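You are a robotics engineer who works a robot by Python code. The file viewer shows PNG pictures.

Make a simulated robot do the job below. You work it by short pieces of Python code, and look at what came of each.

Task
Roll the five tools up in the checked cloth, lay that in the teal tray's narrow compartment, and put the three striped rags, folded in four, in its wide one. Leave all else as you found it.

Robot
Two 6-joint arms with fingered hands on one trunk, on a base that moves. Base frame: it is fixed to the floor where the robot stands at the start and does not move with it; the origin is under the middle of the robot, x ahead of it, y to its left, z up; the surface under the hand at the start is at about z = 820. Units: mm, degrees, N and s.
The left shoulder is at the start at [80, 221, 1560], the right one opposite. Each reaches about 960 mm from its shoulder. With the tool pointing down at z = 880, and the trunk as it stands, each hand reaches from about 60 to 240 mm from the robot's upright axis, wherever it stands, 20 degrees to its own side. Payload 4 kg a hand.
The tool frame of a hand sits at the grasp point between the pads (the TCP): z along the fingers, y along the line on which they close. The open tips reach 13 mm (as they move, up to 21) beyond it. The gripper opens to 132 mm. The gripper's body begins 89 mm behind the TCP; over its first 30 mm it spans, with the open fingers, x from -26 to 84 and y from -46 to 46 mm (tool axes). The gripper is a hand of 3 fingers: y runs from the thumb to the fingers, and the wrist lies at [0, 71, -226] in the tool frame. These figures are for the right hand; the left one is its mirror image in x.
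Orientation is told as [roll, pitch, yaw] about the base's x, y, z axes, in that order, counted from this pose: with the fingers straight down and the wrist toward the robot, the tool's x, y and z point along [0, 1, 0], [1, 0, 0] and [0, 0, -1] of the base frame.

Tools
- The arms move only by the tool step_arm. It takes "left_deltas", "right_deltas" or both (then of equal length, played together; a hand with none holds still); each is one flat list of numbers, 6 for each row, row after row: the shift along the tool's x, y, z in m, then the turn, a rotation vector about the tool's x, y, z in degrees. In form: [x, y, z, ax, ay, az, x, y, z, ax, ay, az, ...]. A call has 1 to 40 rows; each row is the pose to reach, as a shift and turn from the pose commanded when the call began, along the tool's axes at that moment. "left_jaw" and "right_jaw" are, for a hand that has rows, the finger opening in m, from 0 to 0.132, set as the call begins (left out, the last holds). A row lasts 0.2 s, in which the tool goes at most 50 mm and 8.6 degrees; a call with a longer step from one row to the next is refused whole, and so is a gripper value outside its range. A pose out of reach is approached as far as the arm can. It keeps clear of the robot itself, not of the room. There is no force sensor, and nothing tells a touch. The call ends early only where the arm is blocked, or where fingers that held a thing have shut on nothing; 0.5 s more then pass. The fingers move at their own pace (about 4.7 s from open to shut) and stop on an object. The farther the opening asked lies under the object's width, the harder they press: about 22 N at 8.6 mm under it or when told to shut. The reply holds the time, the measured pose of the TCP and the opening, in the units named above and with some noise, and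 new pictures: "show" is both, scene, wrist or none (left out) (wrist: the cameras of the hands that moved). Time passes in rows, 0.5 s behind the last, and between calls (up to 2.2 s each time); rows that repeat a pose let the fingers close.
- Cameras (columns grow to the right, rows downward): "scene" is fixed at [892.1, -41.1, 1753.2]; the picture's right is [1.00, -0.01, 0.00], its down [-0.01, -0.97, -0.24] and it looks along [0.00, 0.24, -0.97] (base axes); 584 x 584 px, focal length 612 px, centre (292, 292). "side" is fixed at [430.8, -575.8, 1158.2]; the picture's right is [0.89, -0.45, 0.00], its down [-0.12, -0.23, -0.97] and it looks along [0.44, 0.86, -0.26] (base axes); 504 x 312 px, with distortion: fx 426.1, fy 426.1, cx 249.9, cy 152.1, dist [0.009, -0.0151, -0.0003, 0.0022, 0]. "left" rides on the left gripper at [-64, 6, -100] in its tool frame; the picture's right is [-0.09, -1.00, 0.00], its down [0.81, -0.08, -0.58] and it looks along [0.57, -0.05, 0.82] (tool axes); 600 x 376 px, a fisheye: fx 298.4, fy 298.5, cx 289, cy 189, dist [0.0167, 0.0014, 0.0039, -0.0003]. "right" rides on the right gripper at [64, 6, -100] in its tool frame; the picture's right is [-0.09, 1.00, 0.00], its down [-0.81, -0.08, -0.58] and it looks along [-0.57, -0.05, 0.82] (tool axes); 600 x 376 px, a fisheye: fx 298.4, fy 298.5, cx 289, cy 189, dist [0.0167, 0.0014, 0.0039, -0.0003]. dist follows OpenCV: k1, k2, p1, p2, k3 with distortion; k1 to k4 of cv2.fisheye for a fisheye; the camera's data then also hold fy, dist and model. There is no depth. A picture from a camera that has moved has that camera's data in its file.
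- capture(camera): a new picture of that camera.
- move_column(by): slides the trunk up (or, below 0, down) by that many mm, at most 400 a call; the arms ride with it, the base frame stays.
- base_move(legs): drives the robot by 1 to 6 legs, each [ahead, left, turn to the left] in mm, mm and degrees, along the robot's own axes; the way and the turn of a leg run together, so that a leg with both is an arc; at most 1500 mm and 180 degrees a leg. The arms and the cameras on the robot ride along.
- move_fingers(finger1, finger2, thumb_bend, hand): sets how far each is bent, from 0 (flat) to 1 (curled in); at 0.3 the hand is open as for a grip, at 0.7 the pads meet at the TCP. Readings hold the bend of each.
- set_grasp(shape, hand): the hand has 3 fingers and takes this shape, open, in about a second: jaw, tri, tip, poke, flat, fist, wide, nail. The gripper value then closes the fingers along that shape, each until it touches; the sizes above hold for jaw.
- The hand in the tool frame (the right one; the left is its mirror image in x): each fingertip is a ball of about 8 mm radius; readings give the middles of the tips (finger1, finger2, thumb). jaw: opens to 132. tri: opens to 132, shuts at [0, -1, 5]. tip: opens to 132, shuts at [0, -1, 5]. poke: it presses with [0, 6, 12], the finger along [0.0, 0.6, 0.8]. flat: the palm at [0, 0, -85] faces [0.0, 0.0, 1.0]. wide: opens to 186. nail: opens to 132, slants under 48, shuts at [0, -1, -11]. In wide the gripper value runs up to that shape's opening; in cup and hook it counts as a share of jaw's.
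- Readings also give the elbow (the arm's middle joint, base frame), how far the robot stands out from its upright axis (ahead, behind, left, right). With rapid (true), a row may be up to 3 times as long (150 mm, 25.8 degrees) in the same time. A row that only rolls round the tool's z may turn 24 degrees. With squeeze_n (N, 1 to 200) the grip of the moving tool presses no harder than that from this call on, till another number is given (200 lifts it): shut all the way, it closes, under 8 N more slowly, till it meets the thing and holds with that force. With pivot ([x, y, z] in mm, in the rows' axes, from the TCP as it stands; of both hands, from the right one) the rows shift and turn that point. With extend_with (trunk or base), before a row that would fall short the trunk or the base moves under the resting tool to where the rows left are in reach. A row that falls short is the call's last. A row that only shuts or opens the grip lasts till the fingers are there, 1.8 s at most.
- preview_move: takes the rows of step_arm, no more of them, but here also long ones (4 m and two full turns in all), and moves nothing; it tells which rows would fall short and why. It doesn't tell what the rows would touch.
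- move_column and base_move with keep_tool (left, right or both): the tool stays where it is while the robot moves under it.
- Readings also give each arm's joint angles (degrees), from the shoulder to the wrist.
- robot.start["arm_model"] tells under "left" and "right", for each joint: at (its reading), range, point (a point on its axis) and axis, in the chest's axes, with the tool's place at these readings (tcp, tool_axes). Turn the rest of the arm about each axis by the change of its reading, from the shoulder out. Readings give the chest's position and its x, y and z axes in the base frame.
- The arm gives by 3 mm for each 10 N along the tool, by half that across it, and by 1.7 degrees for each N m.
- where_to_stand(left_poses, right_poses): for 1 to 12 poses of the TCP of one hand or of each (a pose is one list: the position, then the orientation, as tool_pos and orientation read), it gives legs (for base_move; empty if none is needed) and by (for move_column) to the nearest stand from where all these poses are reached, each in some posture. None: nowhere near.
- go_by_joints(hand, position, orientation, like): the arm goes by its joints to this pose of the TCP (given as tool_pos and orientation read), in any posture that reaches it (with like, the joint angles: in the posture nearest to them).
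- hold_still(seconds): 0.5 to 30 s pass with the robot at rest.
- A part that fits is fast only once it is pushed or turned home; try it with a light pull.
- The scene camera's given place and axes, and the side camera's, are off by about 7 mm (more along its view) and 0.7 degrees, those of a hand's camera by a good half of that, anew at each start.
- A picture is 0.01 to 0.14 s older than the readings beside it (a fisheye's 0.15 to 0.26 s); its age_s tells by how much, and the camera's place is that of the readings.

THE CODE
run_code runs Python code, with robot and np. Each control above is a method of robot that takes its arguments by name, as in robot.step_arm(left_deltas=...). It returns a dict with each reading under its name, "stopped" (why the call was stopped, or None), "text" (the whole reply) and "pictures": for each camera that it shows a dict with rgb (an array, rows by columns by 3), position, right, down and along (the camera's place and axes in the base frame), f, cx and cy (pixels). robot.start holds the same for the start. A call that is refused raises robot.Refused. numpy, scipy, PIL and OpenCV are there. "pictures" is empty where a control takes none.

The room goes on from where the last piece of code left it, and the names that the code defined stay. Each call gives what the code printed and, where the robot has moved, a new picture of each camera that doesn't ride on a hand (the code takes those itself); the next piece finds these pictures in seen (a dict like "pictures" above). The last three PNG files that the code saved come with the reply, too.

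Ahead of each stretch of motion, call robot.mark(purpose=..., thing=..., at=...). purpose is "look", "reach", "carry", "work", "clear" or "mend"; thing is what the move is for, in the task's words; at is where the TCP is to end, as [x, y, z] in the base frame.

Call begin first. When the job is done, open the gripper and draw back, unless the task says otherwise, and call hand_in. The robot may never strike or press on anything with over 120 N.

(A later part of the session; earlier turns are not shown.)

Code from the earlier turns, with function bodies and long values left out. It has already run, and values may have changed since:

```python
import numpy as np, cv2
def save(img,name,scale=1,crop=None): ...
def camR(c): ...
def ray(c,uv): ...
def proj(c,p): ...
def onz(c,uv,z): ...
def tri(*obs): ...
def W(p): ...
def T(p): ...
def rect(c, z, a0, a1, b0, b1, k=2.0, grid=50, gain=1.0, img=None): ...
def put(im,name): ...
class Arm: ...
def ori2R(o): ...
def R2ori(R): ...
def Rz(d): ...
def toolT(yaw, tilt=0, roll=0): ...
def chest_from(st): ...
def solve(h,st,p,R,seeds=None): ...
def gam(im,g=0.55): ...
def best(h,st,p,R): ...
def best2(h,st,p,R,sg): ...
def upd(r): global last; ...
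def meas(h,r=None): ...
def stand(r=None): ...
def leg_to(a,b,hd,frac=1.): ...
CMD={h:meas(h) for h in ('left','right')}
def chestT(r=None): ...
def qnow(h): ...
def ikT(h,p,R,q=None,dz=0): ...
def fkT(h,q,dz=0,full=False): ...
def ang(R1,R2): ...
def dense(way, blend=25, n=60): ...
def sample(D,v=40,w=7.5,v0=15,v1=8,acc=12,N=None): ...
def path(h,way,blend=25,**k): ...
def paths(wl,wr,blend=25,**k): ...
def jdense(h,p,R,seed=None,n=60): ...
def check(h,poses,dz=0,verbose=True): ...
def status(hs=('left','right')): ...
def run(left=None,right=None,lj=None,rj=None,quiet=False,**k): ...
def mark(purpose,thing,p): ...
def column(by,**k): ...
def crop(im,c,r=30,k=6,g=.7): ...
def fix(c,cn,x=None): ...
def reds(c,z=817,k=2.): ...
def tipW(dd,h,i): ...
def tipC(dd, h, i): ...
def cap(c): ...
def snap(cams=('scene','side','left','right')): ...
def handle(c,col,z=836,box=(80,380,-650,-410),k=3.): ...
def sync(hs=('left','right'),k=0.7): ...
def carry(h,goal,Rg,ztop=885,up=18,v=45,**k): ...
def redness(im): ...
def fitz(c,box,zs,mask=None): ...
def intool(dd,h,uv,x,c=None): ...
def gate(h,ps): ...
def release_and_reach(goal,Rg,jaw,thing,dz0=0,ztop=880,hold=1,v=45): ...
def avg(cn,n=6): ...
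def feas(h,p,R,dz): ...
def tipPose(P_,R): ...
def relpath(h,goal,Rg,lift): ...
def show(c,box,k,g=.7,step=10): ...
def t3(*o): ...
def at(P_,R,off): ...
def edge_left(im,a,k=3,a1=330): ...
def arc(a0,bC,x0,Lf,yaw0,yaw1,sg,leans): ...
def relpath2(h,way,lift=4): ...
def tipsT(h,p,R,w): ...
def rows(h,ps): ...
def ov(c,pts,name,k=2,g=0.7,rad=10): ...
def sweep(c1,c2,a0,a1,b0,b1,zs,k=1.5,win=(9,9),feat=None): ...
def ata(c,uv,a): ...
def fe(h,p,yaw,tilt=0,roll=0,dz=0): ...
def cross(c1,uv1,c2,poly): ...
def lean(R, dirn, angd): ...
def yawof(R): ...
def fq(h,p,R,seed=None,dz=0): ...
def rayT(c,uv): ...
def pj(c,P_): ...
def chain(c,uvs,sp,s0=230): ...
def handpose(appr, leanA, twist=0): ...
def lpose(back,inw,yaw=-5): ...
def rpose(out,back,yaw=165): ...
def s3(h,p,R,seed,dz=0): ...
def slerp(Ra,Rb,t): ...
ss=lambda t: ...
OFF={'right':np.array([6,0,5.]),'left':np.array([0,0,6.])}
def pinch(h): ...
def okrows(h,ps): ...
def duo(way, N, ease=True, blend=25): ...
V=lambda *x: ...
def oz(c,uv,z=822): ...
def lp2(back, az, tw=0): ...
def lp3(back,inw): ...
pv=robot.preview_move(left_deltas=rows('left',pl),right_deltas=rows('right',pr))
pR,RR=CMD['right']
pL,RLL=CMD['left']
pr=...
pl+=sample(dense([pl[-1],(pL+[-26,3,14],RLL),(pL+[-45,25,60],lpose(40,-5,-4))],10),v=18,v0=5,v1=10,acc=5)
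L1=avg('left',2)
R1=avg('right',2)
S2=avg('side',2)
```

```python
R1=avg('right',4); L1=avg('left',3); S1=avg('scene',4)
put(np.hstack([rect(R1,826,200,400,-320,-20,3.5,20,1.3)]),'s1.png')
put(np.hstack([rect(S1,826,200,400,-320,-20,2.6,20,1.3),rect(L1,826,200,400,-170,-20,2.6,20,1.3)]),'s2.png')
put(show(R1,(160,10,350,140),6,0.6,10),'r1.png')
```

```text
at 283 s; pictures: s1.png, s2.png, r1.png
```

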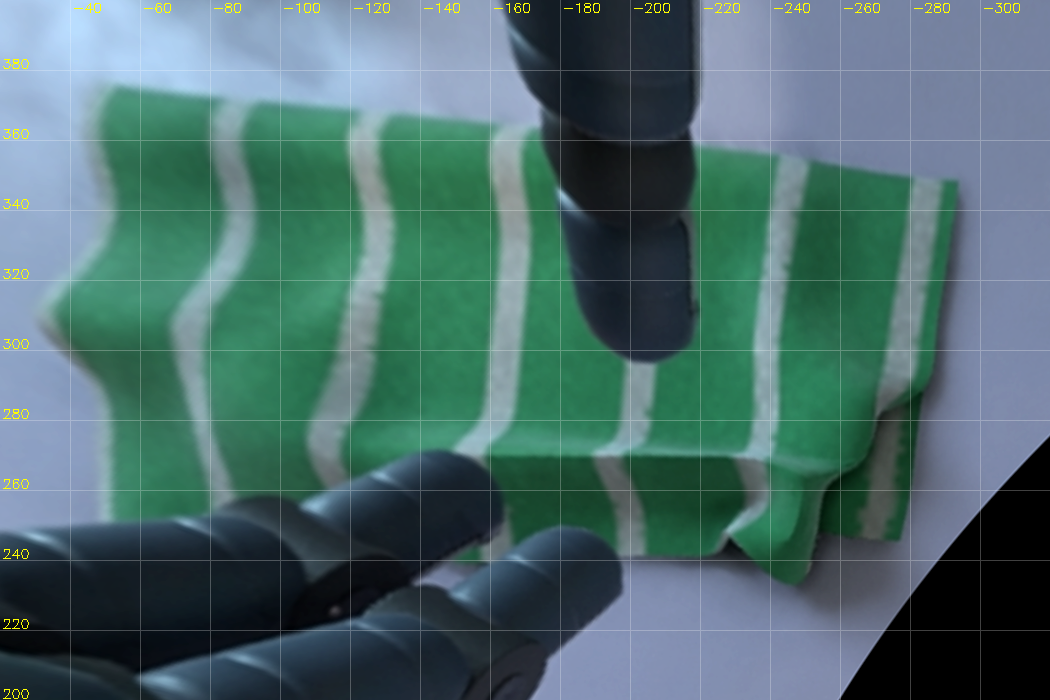

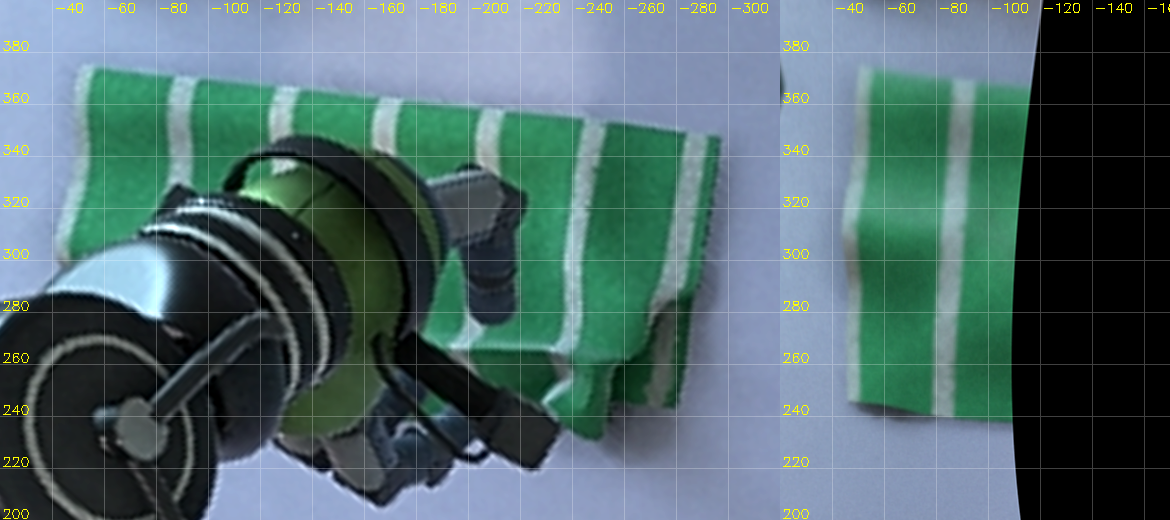

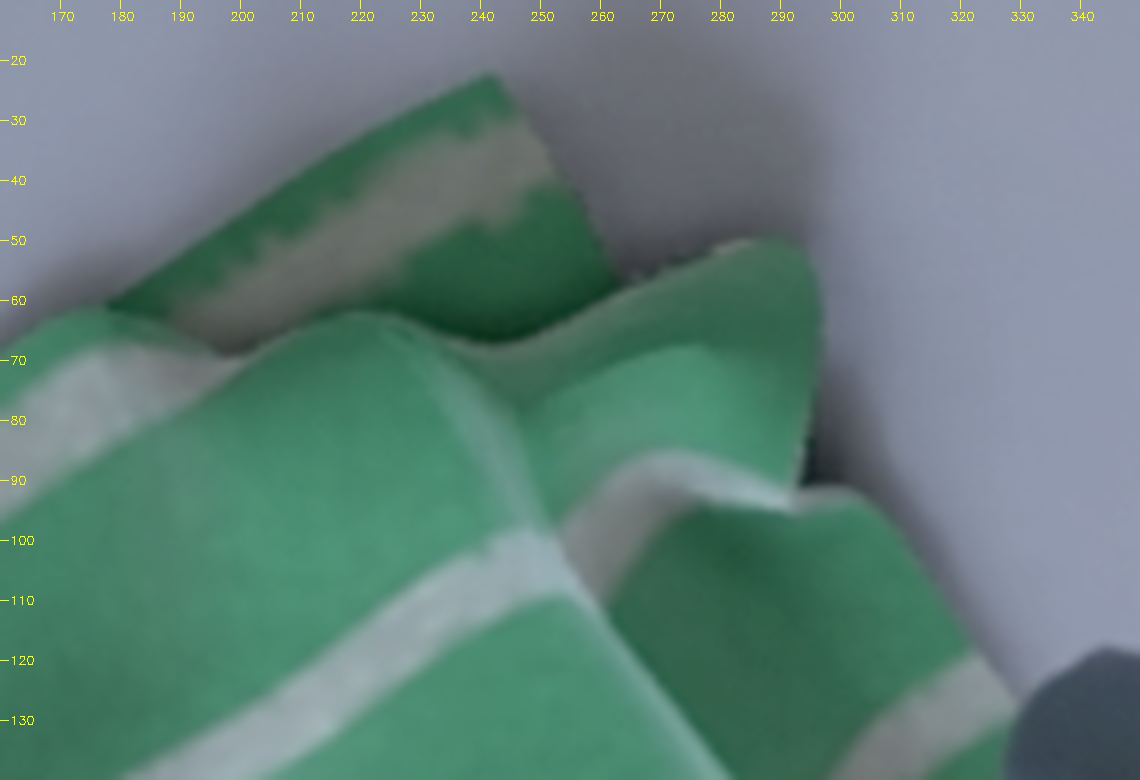

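```python
LG=[L1]
Rg=toolT(84,0.5); gp=np.array([304,-169.5,835.6])
pr=path('right',[(np.array([300,-172,875.]),toolT(90,0.5)),(gp+[0,0,14],Rg)],blend=20,v=25,w=8,v0=10,v1=6,acc=8)
gate('right',pr+[(gp,Rg)])
print([s3('right',p,toolT(y,tl),[0,20,90,-30,-90,-100]) for p,y,tl in (((304,-169,945),84,0),((260,-330,945),86,0),((215,-420,935),87,-5),((208,-520,880),87,-20),((205,-600,866),87,-30))])
pv=robot.preview_move(right_deltas=rows('right',pr+[(gp,Rg),(gp+[0,0,40],Rg),(gp+[0,0,80],Rg)])); print(pv['text'])
```

```text
right rows 12 min margin 15 err 0.0 q end [-21.  33.  47. -37. -97. -67.] elbow min 47 j6 -100..-75
['70/-40/-113/-80', '88/-42/-106/-99', '95/-35/-100/-110', '75/-18/-88/-119', '50/-8/-79/-128']
every row is in reach
right fingertips at the last pose, as now bent (base frame): [[766.0, 358.0, 910.0], [785.0, 372.0, 911.0], [802.0, 331.0, 912.0]]
at 283 s; pictures: scene, side
```

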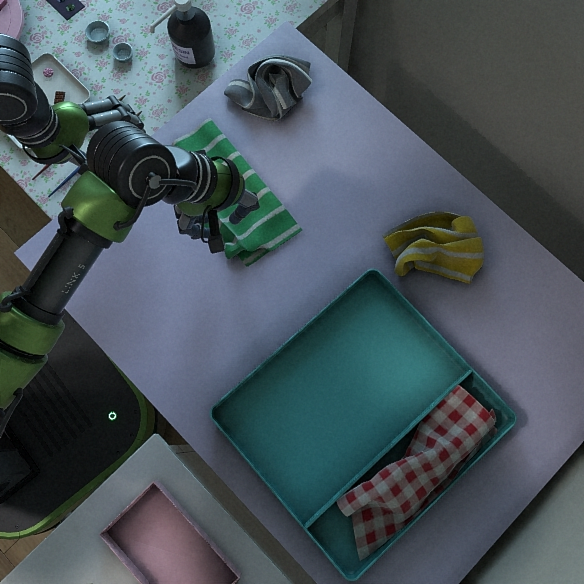

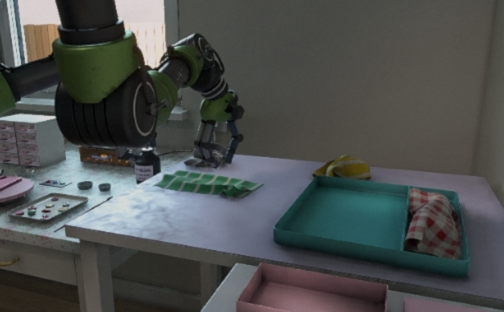

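```python
gp=np.array([304,-169.5,835.0])
mark('reach','the green striped rag',gp)
pr=sample(dense([CMD['right'],(np.array([301,-171,872.]),toolT(89,0.5)),(gp+[0,0,12],Rg),(gp,Rg)],14),v=25,w=8,v0=10,v1=2.5,acc=6)
gate('right',pr)
r=run(right=pr,rj=42)
mark('work','the green striped rag',gp)
r=run(right=[(gp,Rg)]*11,rj=0,squeeze_n=6)
R1=avg('right',2); ov(R1,[],'r1.png')
```

```text
right rows 13 min margin 15 err 0.0 q end [-21.  34.  47. -37. -97. -67.] elbow min 47 j6 -100..-74
right pos [ 304.2 -169.1  836.4] err [0.2 0.4 1.4] ang err 0.4 w 41.3 tips [[11.8, 28.6, 6.2], [-11.9, 28.5, 5.4], [0.1, -29.8, 4.1]] q [-22.  32.  50. -37. -98. -68.]
t 286.0 stopped None chest z 1443.8
wall 3
right pos [ 303.8 -169.5  837. ] err [-0.2 -0.   2. ] ang err 0.3 w 0.0 tips [[11.2, 5.9, 7.1], [-12.7, 9.2, 6.1], [-0.1, -8.1, 4.5]] q [-22.  32.  50. -37. -98. -68.]
t 290.4 stopped None chest z 1443.8
wall 17
at 290 s; pictures: scene, side, r1.png
```

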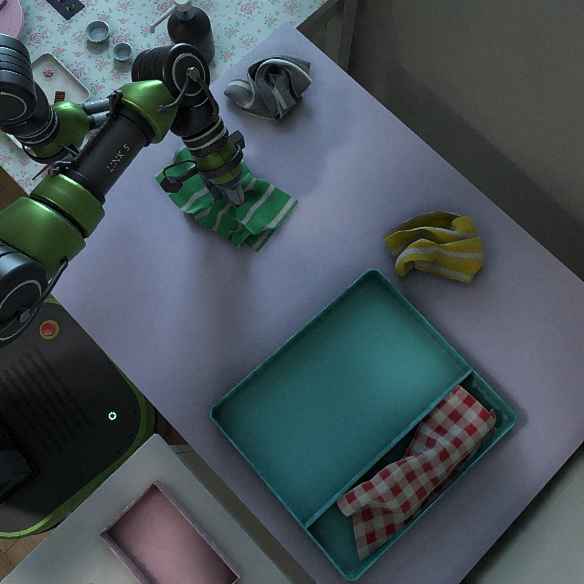

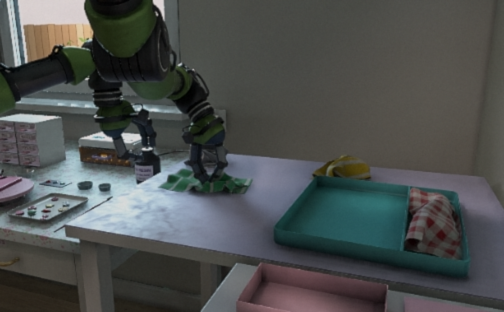

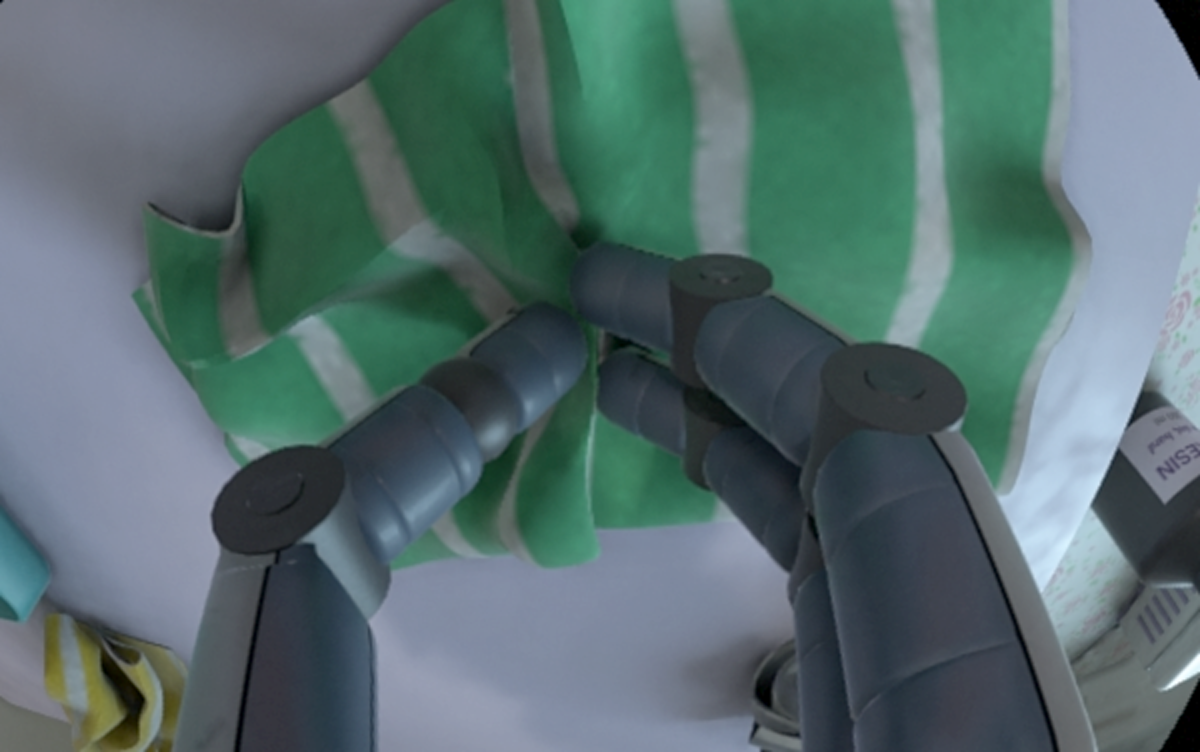

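```python
mark('carry','the green striped rag',(205,-600,866))
Rt=toolT(85,0)
pr=[(gp+[0,0,1],Rg)]*2+sample(dense([(gp+[0,0,1],Rg),(gp+[0,0,50],Rg),(gp+[-4,-12,105],Rt)],20),v=18,v0=4,v1=8,acc=4)
gate('right',pr)
r=run(right=pr,rj=0,squeeze_n=14)
R1=avg('right',2); ov(R1,[],'r1.png'); S2=avg('side',2); L1=avg('left',2)
put(show(S2,(140,100,280,215),7,0.7,10),'g3.png'); ov(L1,[],'l1.png')
```

```text
right rows 11 min margin 4 err 0.0 q end [ -20.   30.   71.  -40. -111.  -82.] elbow min 47 j6 -111..-97
right pos [ 299.9 -181.6  940. ] err [-0.1 -0.1  0. ] ang err 0.3 w 0.0 tips [[11.8, 5.4, 4.4], [-11.6, 6.9, 5.5], [-0.5, -6.0, 3.8]] q [ -20.   29.   73.  -41. -112.  -82.]
t 293.1 stopped None chest z 1443.7
wall 11
at 293 s; pictures: scene, side, r1.png, g3.png, l1.png
```

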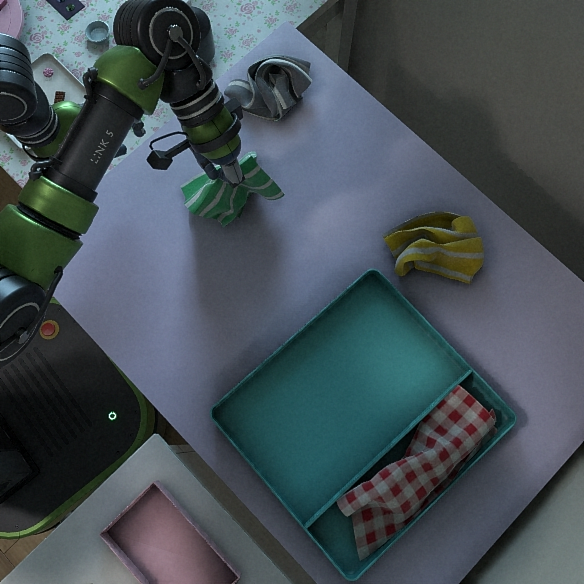

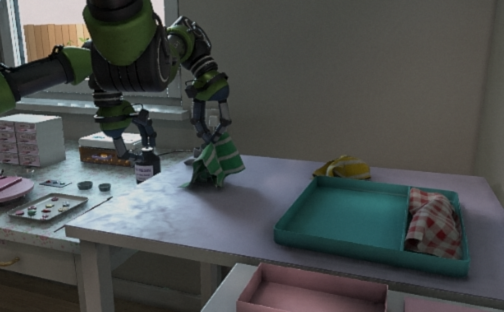

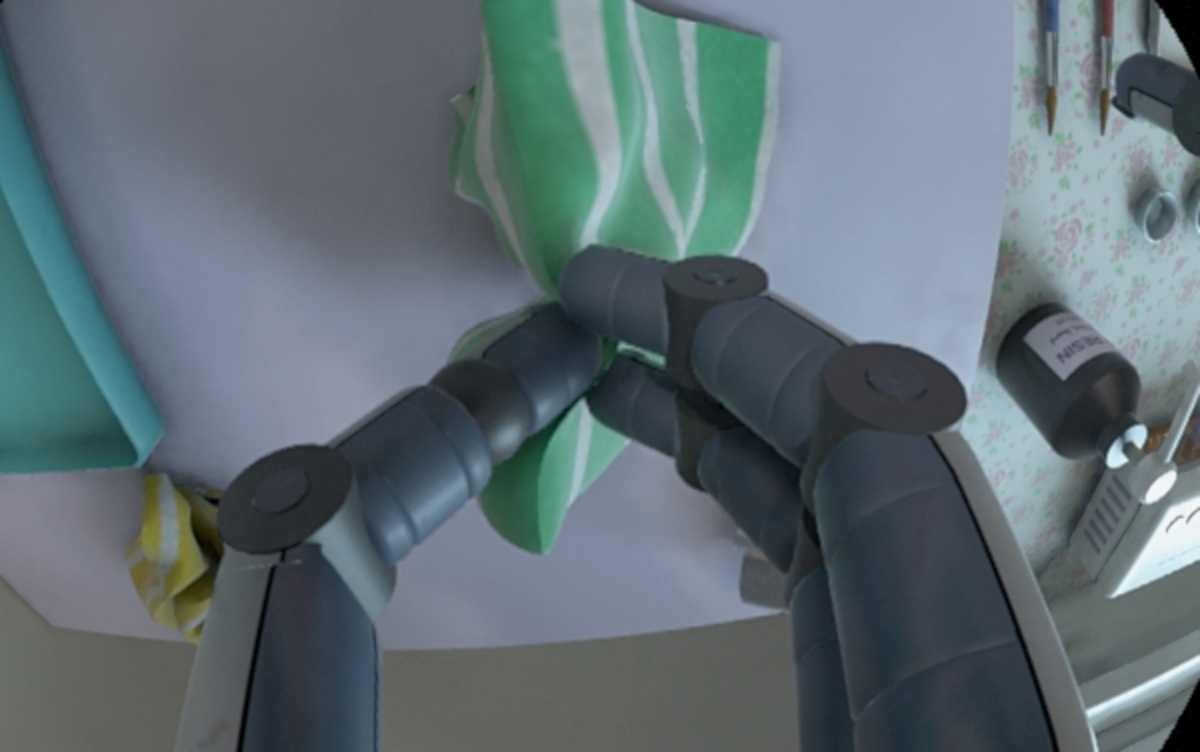

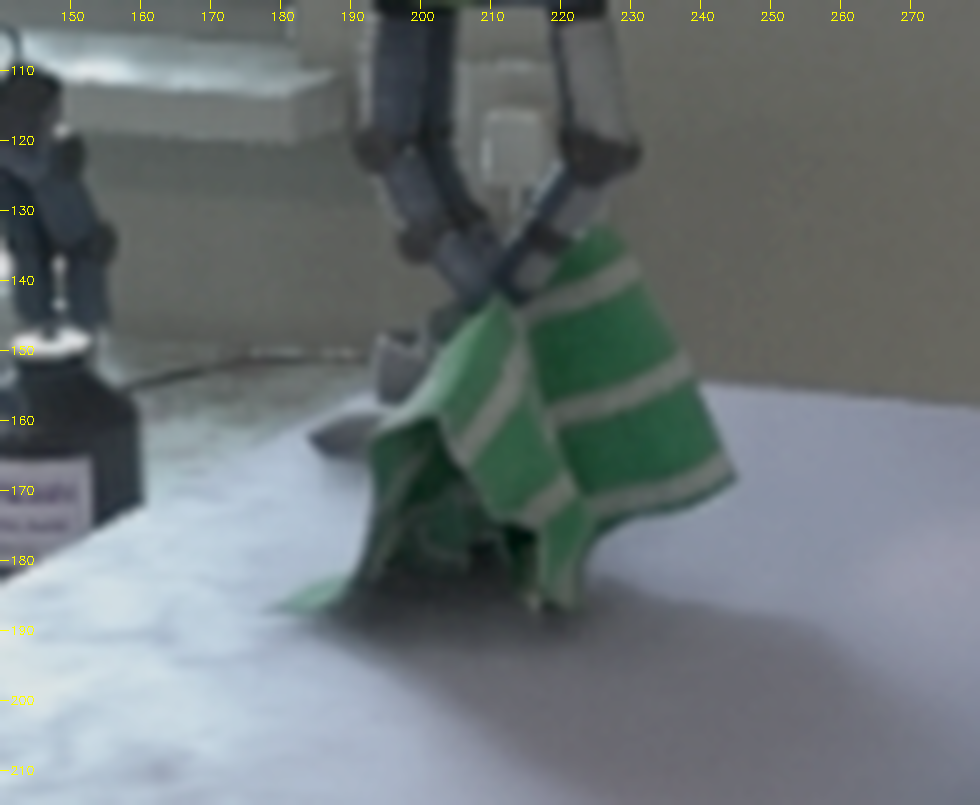

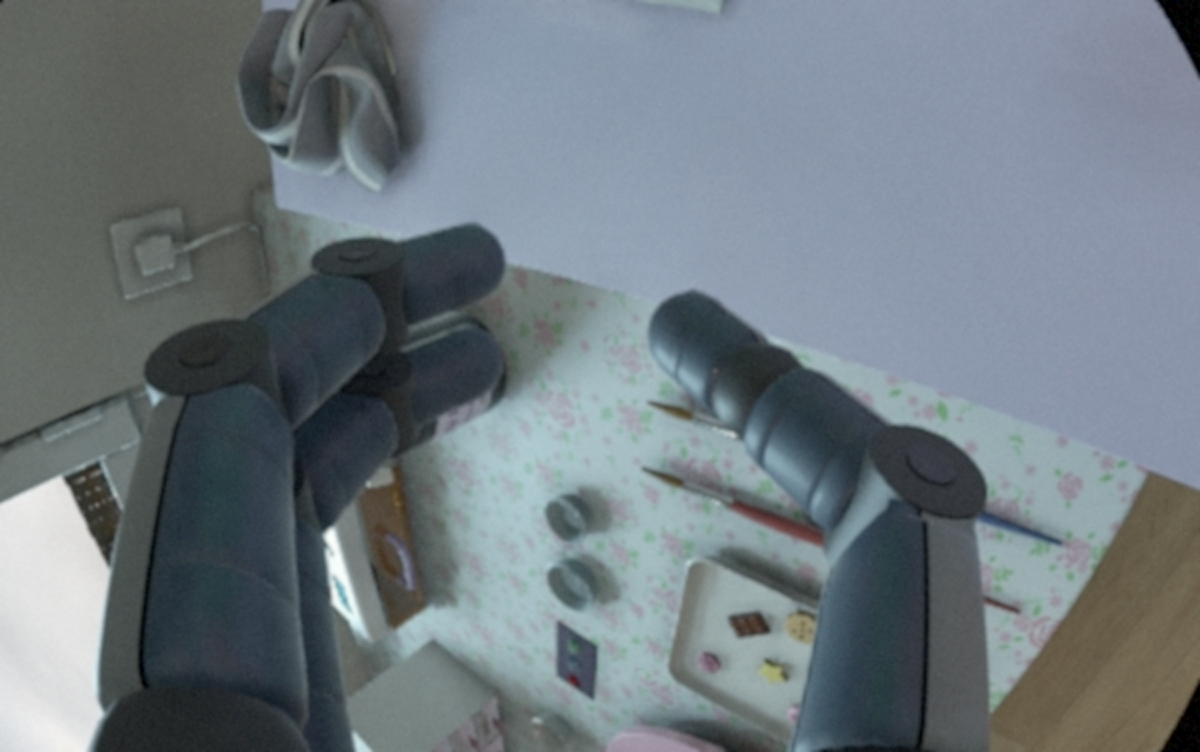

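```python
S1=avg('scene',6); S2=avg('side',6)
put(show(S1,(170,135,295,235),9,0.7,10),'s1.png')
put(show(S2,(172,120,255,195),12,0.55,5),'g3.png')
put(show(R1,(210,0,400,290),4,0.7,10),'r1.png')
print('far right corner',t3((S1,(284,197)),(S2,(245,168.5))))
print('far apex',t3((S1,(253,153)),(S2,(226,132.5)),(R1,(271,276))))
print('near left corner',t3((S2,(178,187)),(R1,(389,21))))
```

```text
far right corner (array([ 356.3, -245.5,  856.2]), [0.8, 0.8])
far apex (array([ 346.2, -197.7,  946.3]), [1.8, 1.5, 0.5])
near left corner (array([ 262.4, -107. ,  822.8]), [0.6, 0.6])
at 293 s; pictures: s1.png, g3.png, r1.png
```

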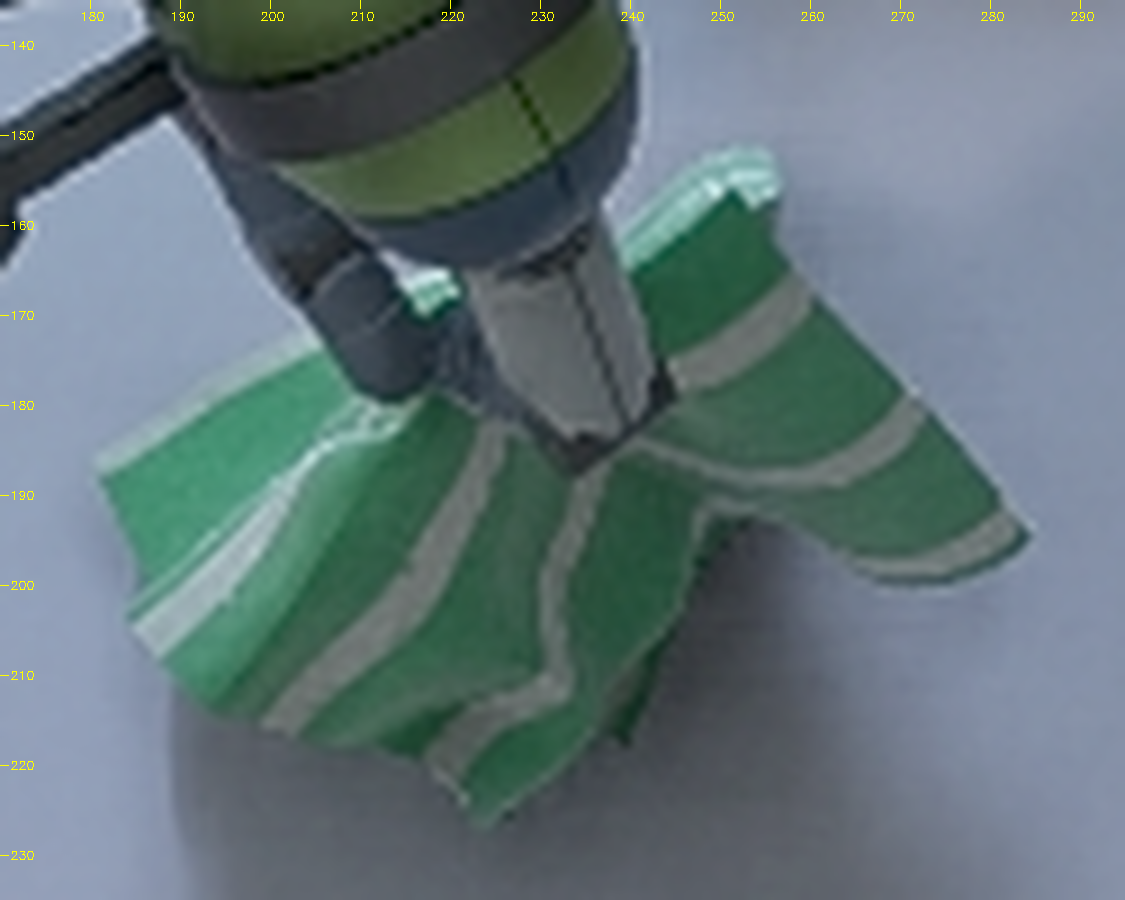

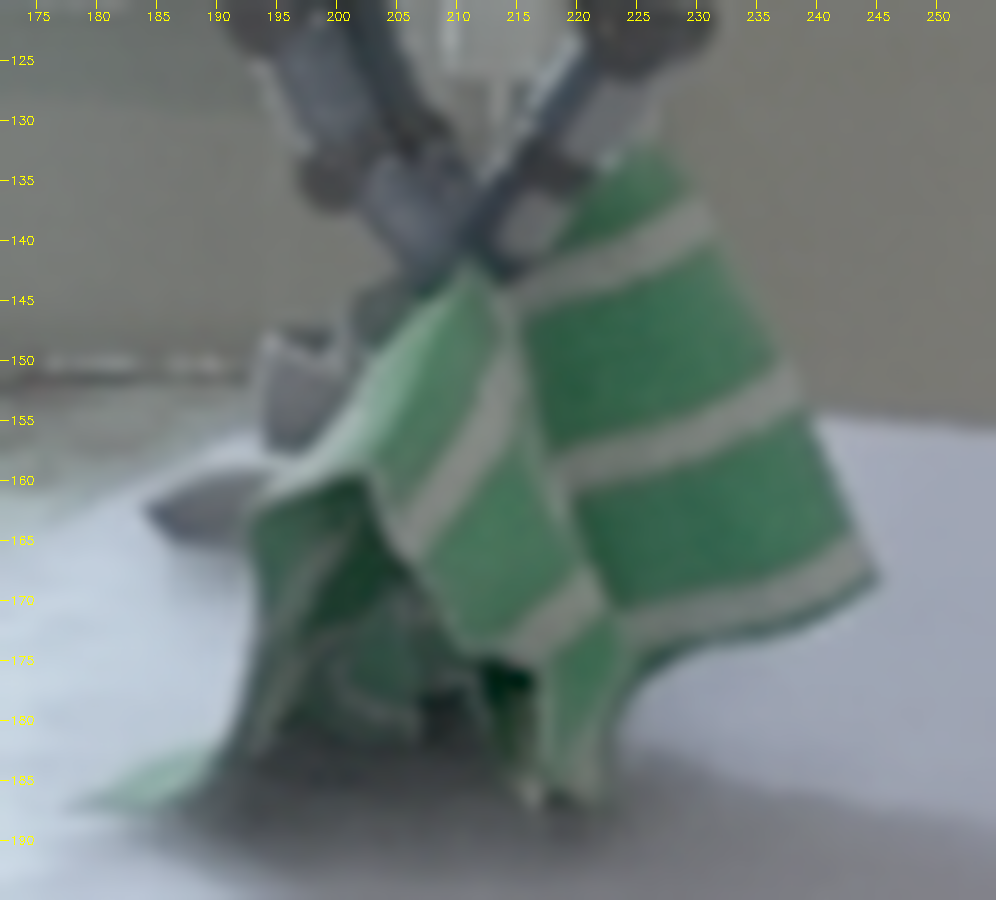

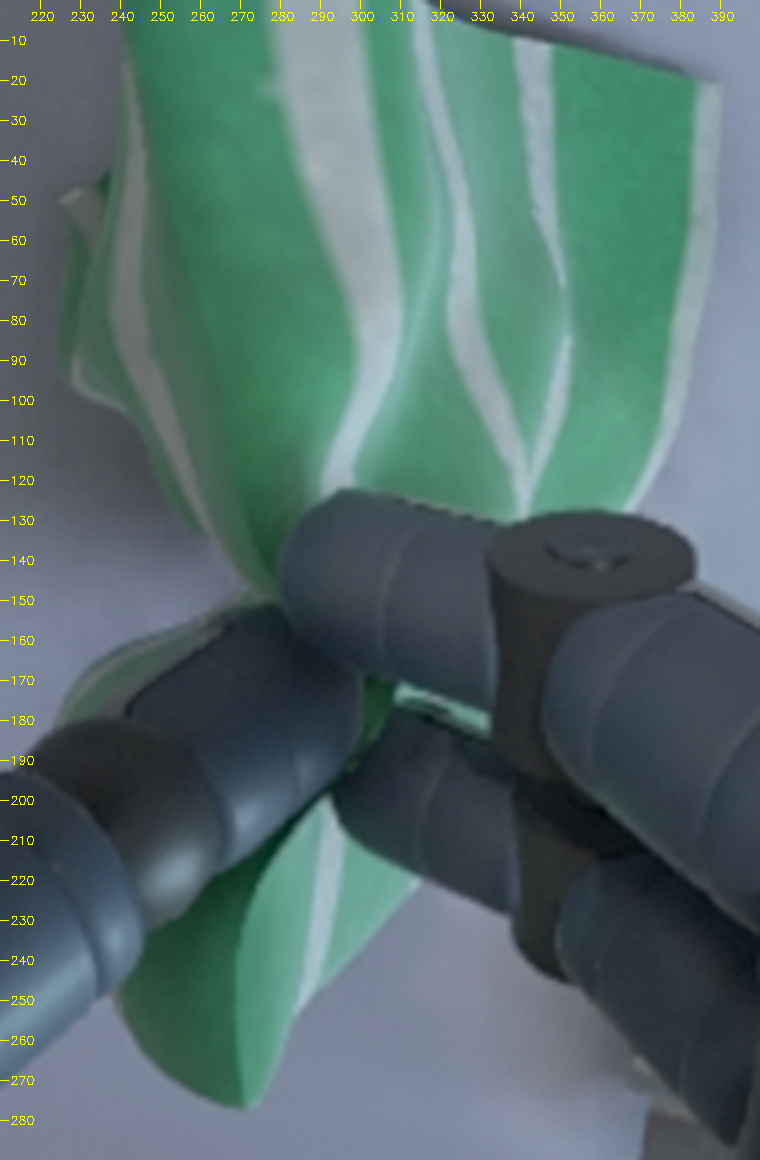

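```python
mark('mend','the green striped rag',(303,-172,837))
Rg=toolT(84,0.5)
pr=path('right',[(np.array([302,-172,905.]),Rg),(np.array([303,-172,850.]),Rg)],blend=15,v=12,v0=6,v1=6,acc=4)
gate('right',pr)
r=run(right=pr)
R1=avg('right',2); ov(R1,[],'r1.png'); S2=avg('side',2); S1=avg('scene',2)
put(show(S2,(140,130,280,215),7,0.7,10),'g3.png'); put(rect(S1,826,200,400,-320,-20,3.2,20,1.3),'s1.png')
```

```text
right rows 10 min margin 4 err 0.0 q end [ -21.   32.   52.  -38. -100.  -69.] elbow min 52 j6 -111..-100
right pos [ 302.7 -171.7  850.7] err [-0.3  0.3  0.7] ang err 0.3 w 0.0 tips [[11.8, 5.4, 4.4], [-11.6, 6.9, 5.5], [-0.5, -6.0, 3.8]] q [ -21.   31.   54.  -38. -101.  -70.]
t 295.8 stopped None chest z 1443.8
wall 10
at 296 s; pictures: scene, side, r1.png, g3.png, s1.png
```

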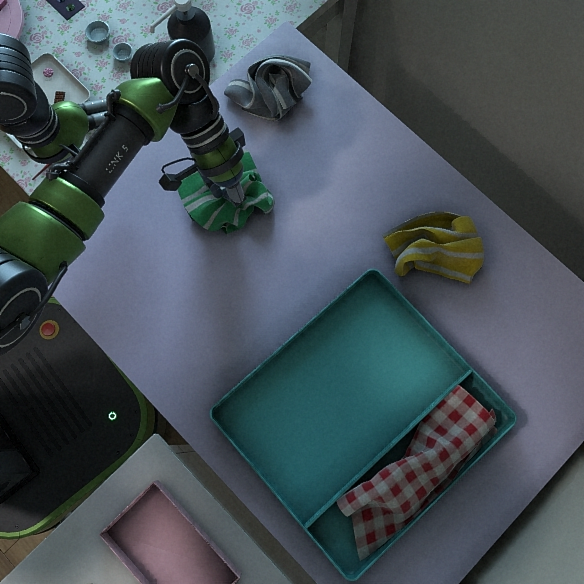

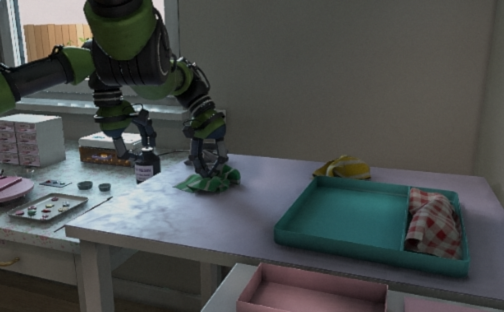

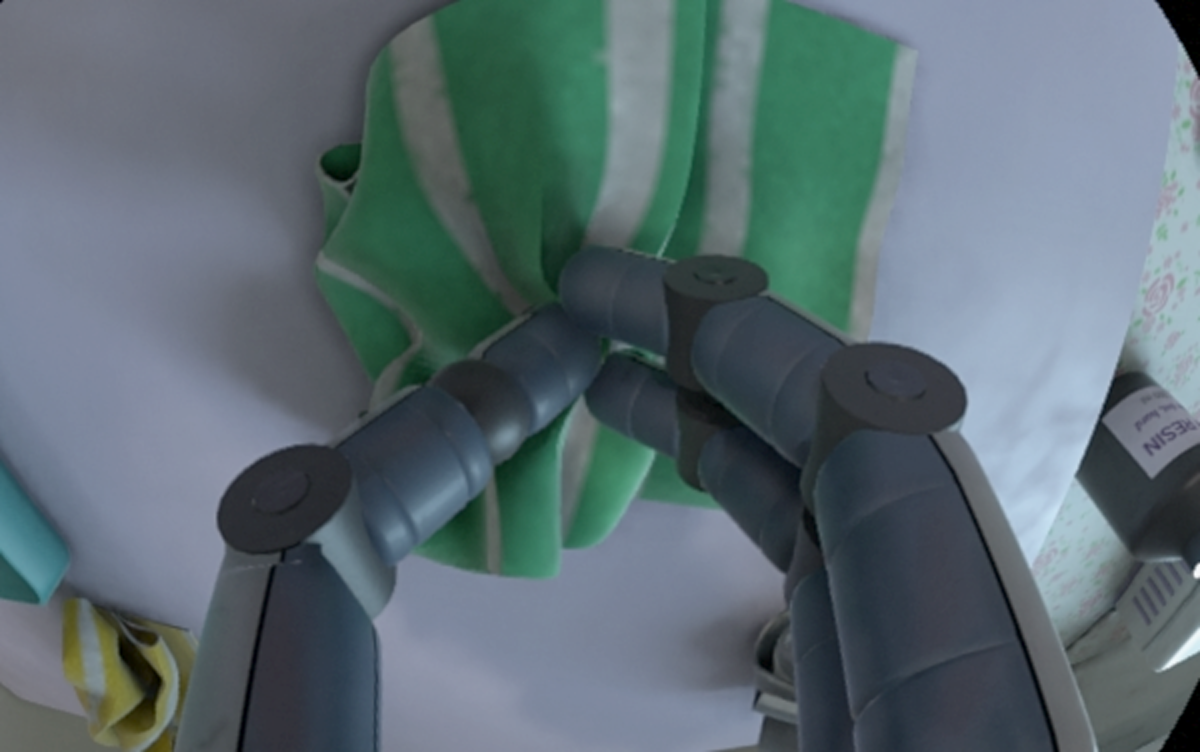

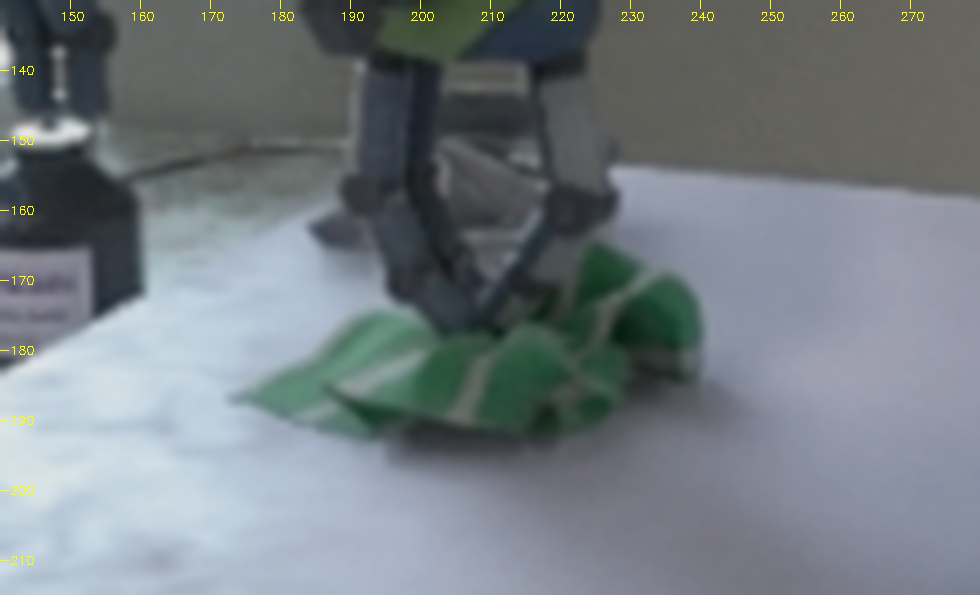

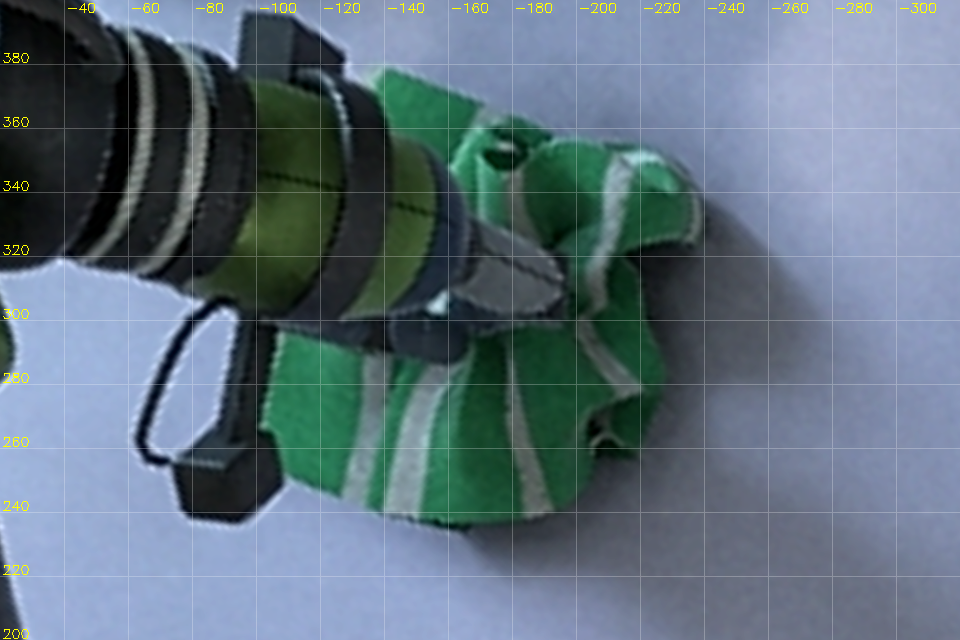

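```python
S1=cap('scene'); S2=cap('side'); L1=cap('left'); R1=cap('right')
put(rect(S1,822,-20,620,-760,60,1.4,50,1.0),'a.png')
put(show(S2,(0,0,504,312),2.4,1.0,50),'b.png')
```

```text
at 296 s; pictures: a.png, b.png
```

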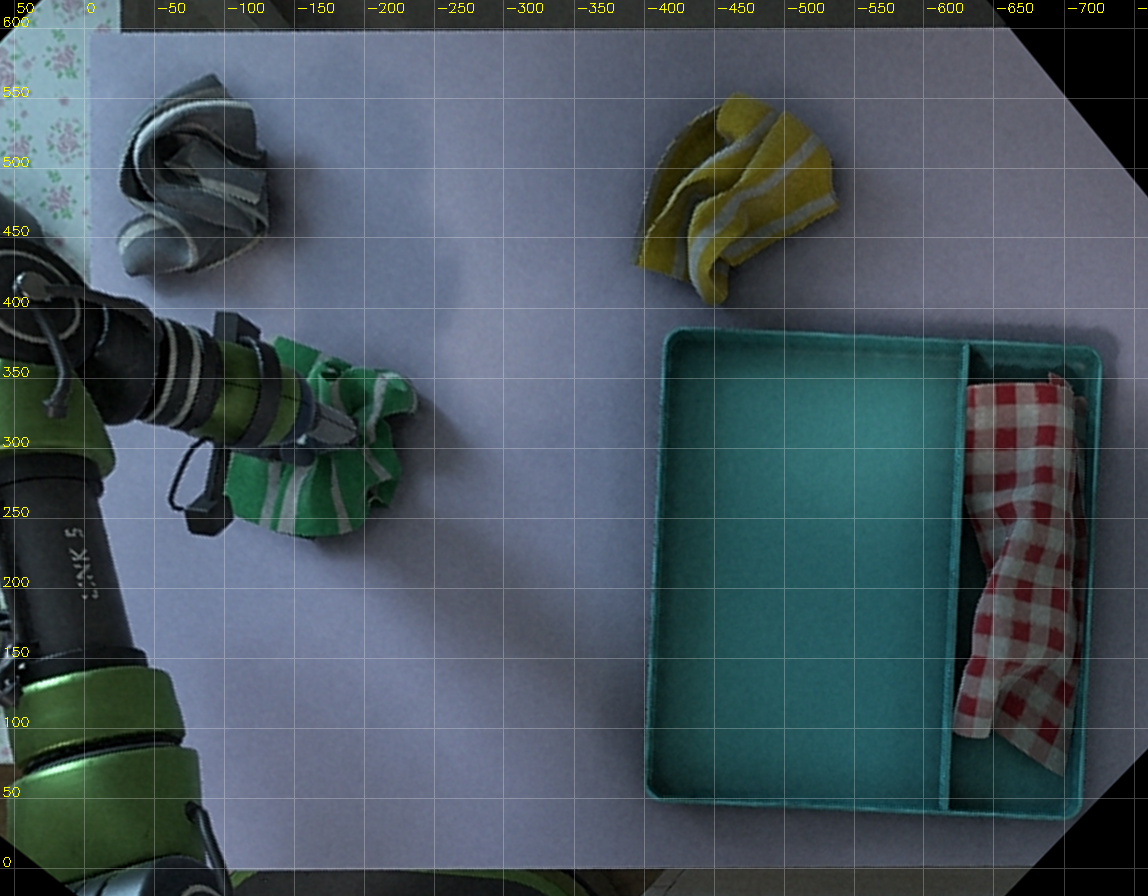

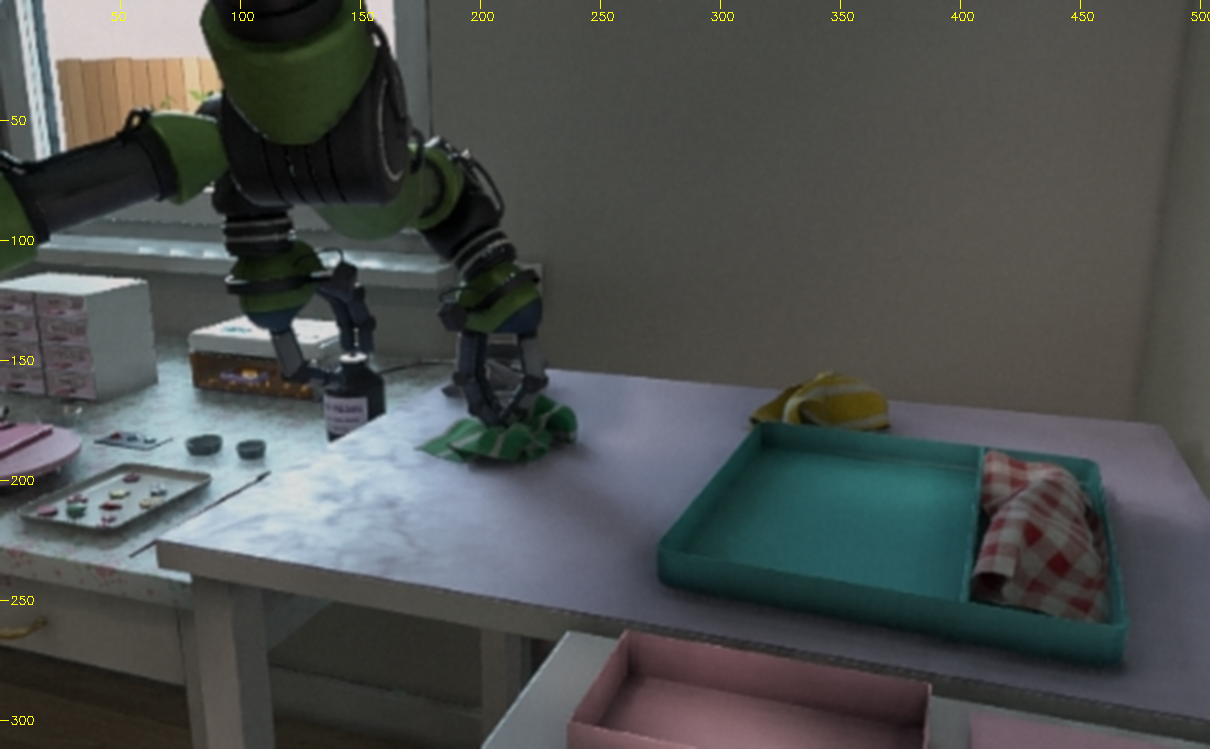

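```python
put(show(R1,(0,0,600,376),2,0.7,50),'a.png')
put(show(L1,(0,0,600,376),2,0.7,50),'b.png')
put(show(avg('side',6),(160,130,260,210),10,0.7,10),'c.png')
status()
print(CMD)
print(OFF)
```

```text
left pos [240.6 -32.5 912.2] err [-0.4  1.2  1. ] ang err 0.4 w 28.9 tips [[-12.1, 22.2, 4.1], [11.7, 22.3, 5.2], [0.4, -23.6, 4.2]] q [ -24.    2.  104.    3. -105.   22.]
right pos [ 302.7 -171.7  850.7] err [-0.3  0.3  0.7] ang err 0.3 w 0.0 tips [[11.8, 5.4, 4.4], [-11.6, 6.9, 5.5], [-0.5, -6.0, 3.8]] q [ -21.   31.   54.  -38. -101.  -70.]
t 295.8 stopped None chest z 1443.8
{'left': (array([241. , -33.6, 911.2]), array([[ 0.1,  0.8,  0.6],
       [ 1. , -0.1, -0.1],
       [-0.1,  0.6, -0.8]])), 'right': (array([ 303., -172.,  850.]), array([[-1. ,  0.1, -0. ],
       [ 0.1,  1. , -0. ],
       [ 0. , -0. , -1. ]]))}
{'right': array([6., 0., 5.]), 'left': array([0., 0., 6.])}
at 296 s; pictures: a.png, b.png, c.png
```

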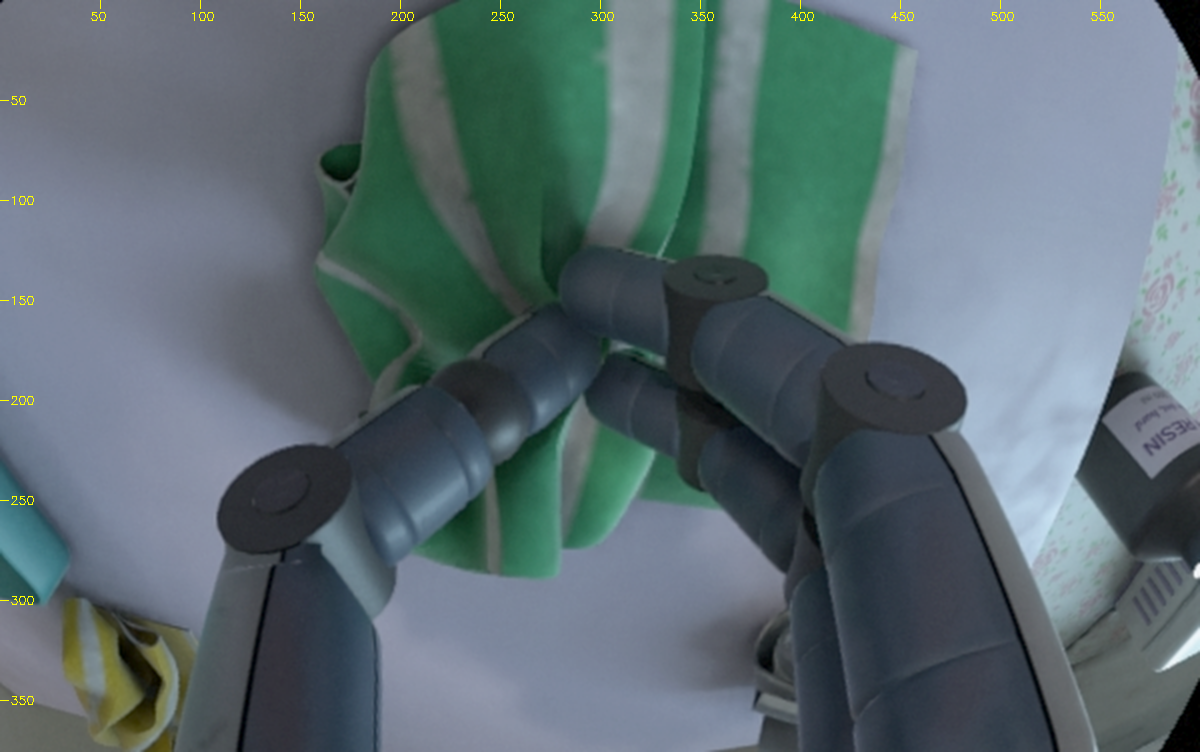

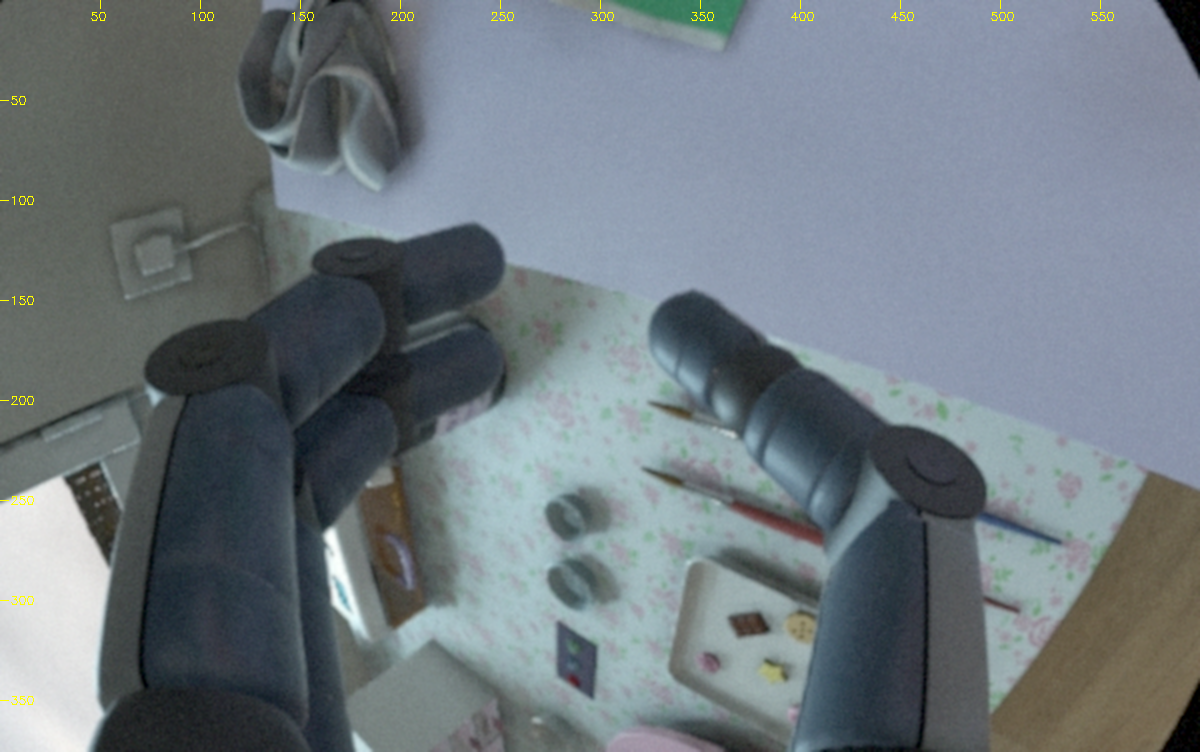

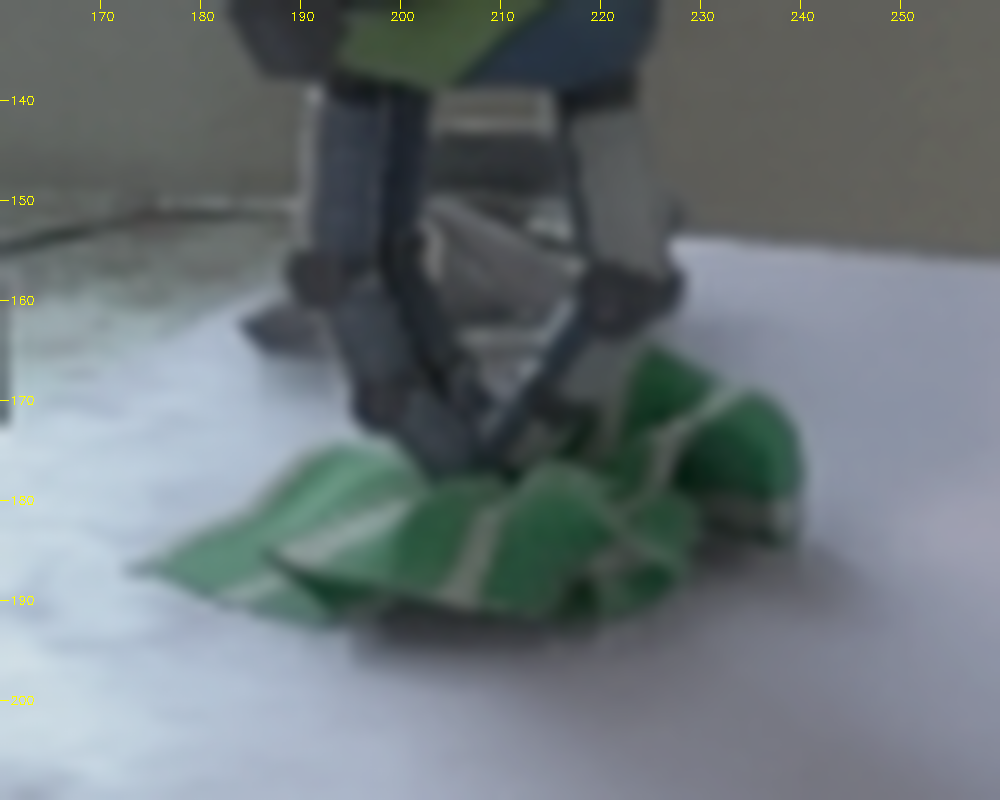

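```python
p0,R0=CMD['right']
Rn=toolT(92,0.5)
ps=path('right',[(V(302,-182,890),toolT(87,0.5)),(V(300,-222,872),Rn),(V(299,-232,848),Rn)],blend=20,v=16,v0=8,v1=6,acc=6)
print(len(ps),okrows('right',ps)); gate('right',ps)
mark('mend','green striped rag',ps[-1][0])
r=run(right=ps)
S1=avg('scene',3); S2=avg('side',4); R1=cap('right'); L1=cap('left')
put(rect(S1,822,180,440,-340,-40,3.5,20,1.3),'a.png')
put(show(R1,(0,0,600,376),2,0.7,50),'b.png')
put(show(S2,(160,130,270,210),10,0.7,10),'c.png')
```

```text
8 (np.float64(15.5), np.float64(2.1))
right rows 8 min margin 12 err 0.0 q end [-16.  26.  61. -40. -94. -82.] elbow min 54 j6 -103..-94
right pos [ 298.7 -232.2  848.9] err [-0.3 -0.2  0.9] ang err 0.1 w 0.0 tips [[12.2, 4.3, 4.9], [-11.6, 6.9, 5.5], [-0.1, -5.2, 4.0]] q [-16.  25.  63. -40. -94. -82.]
t 298.0 stopped None chest z 1443.8
wall 7
at 302 s; pictures: scene, side, a.png, b.png, c.png
```

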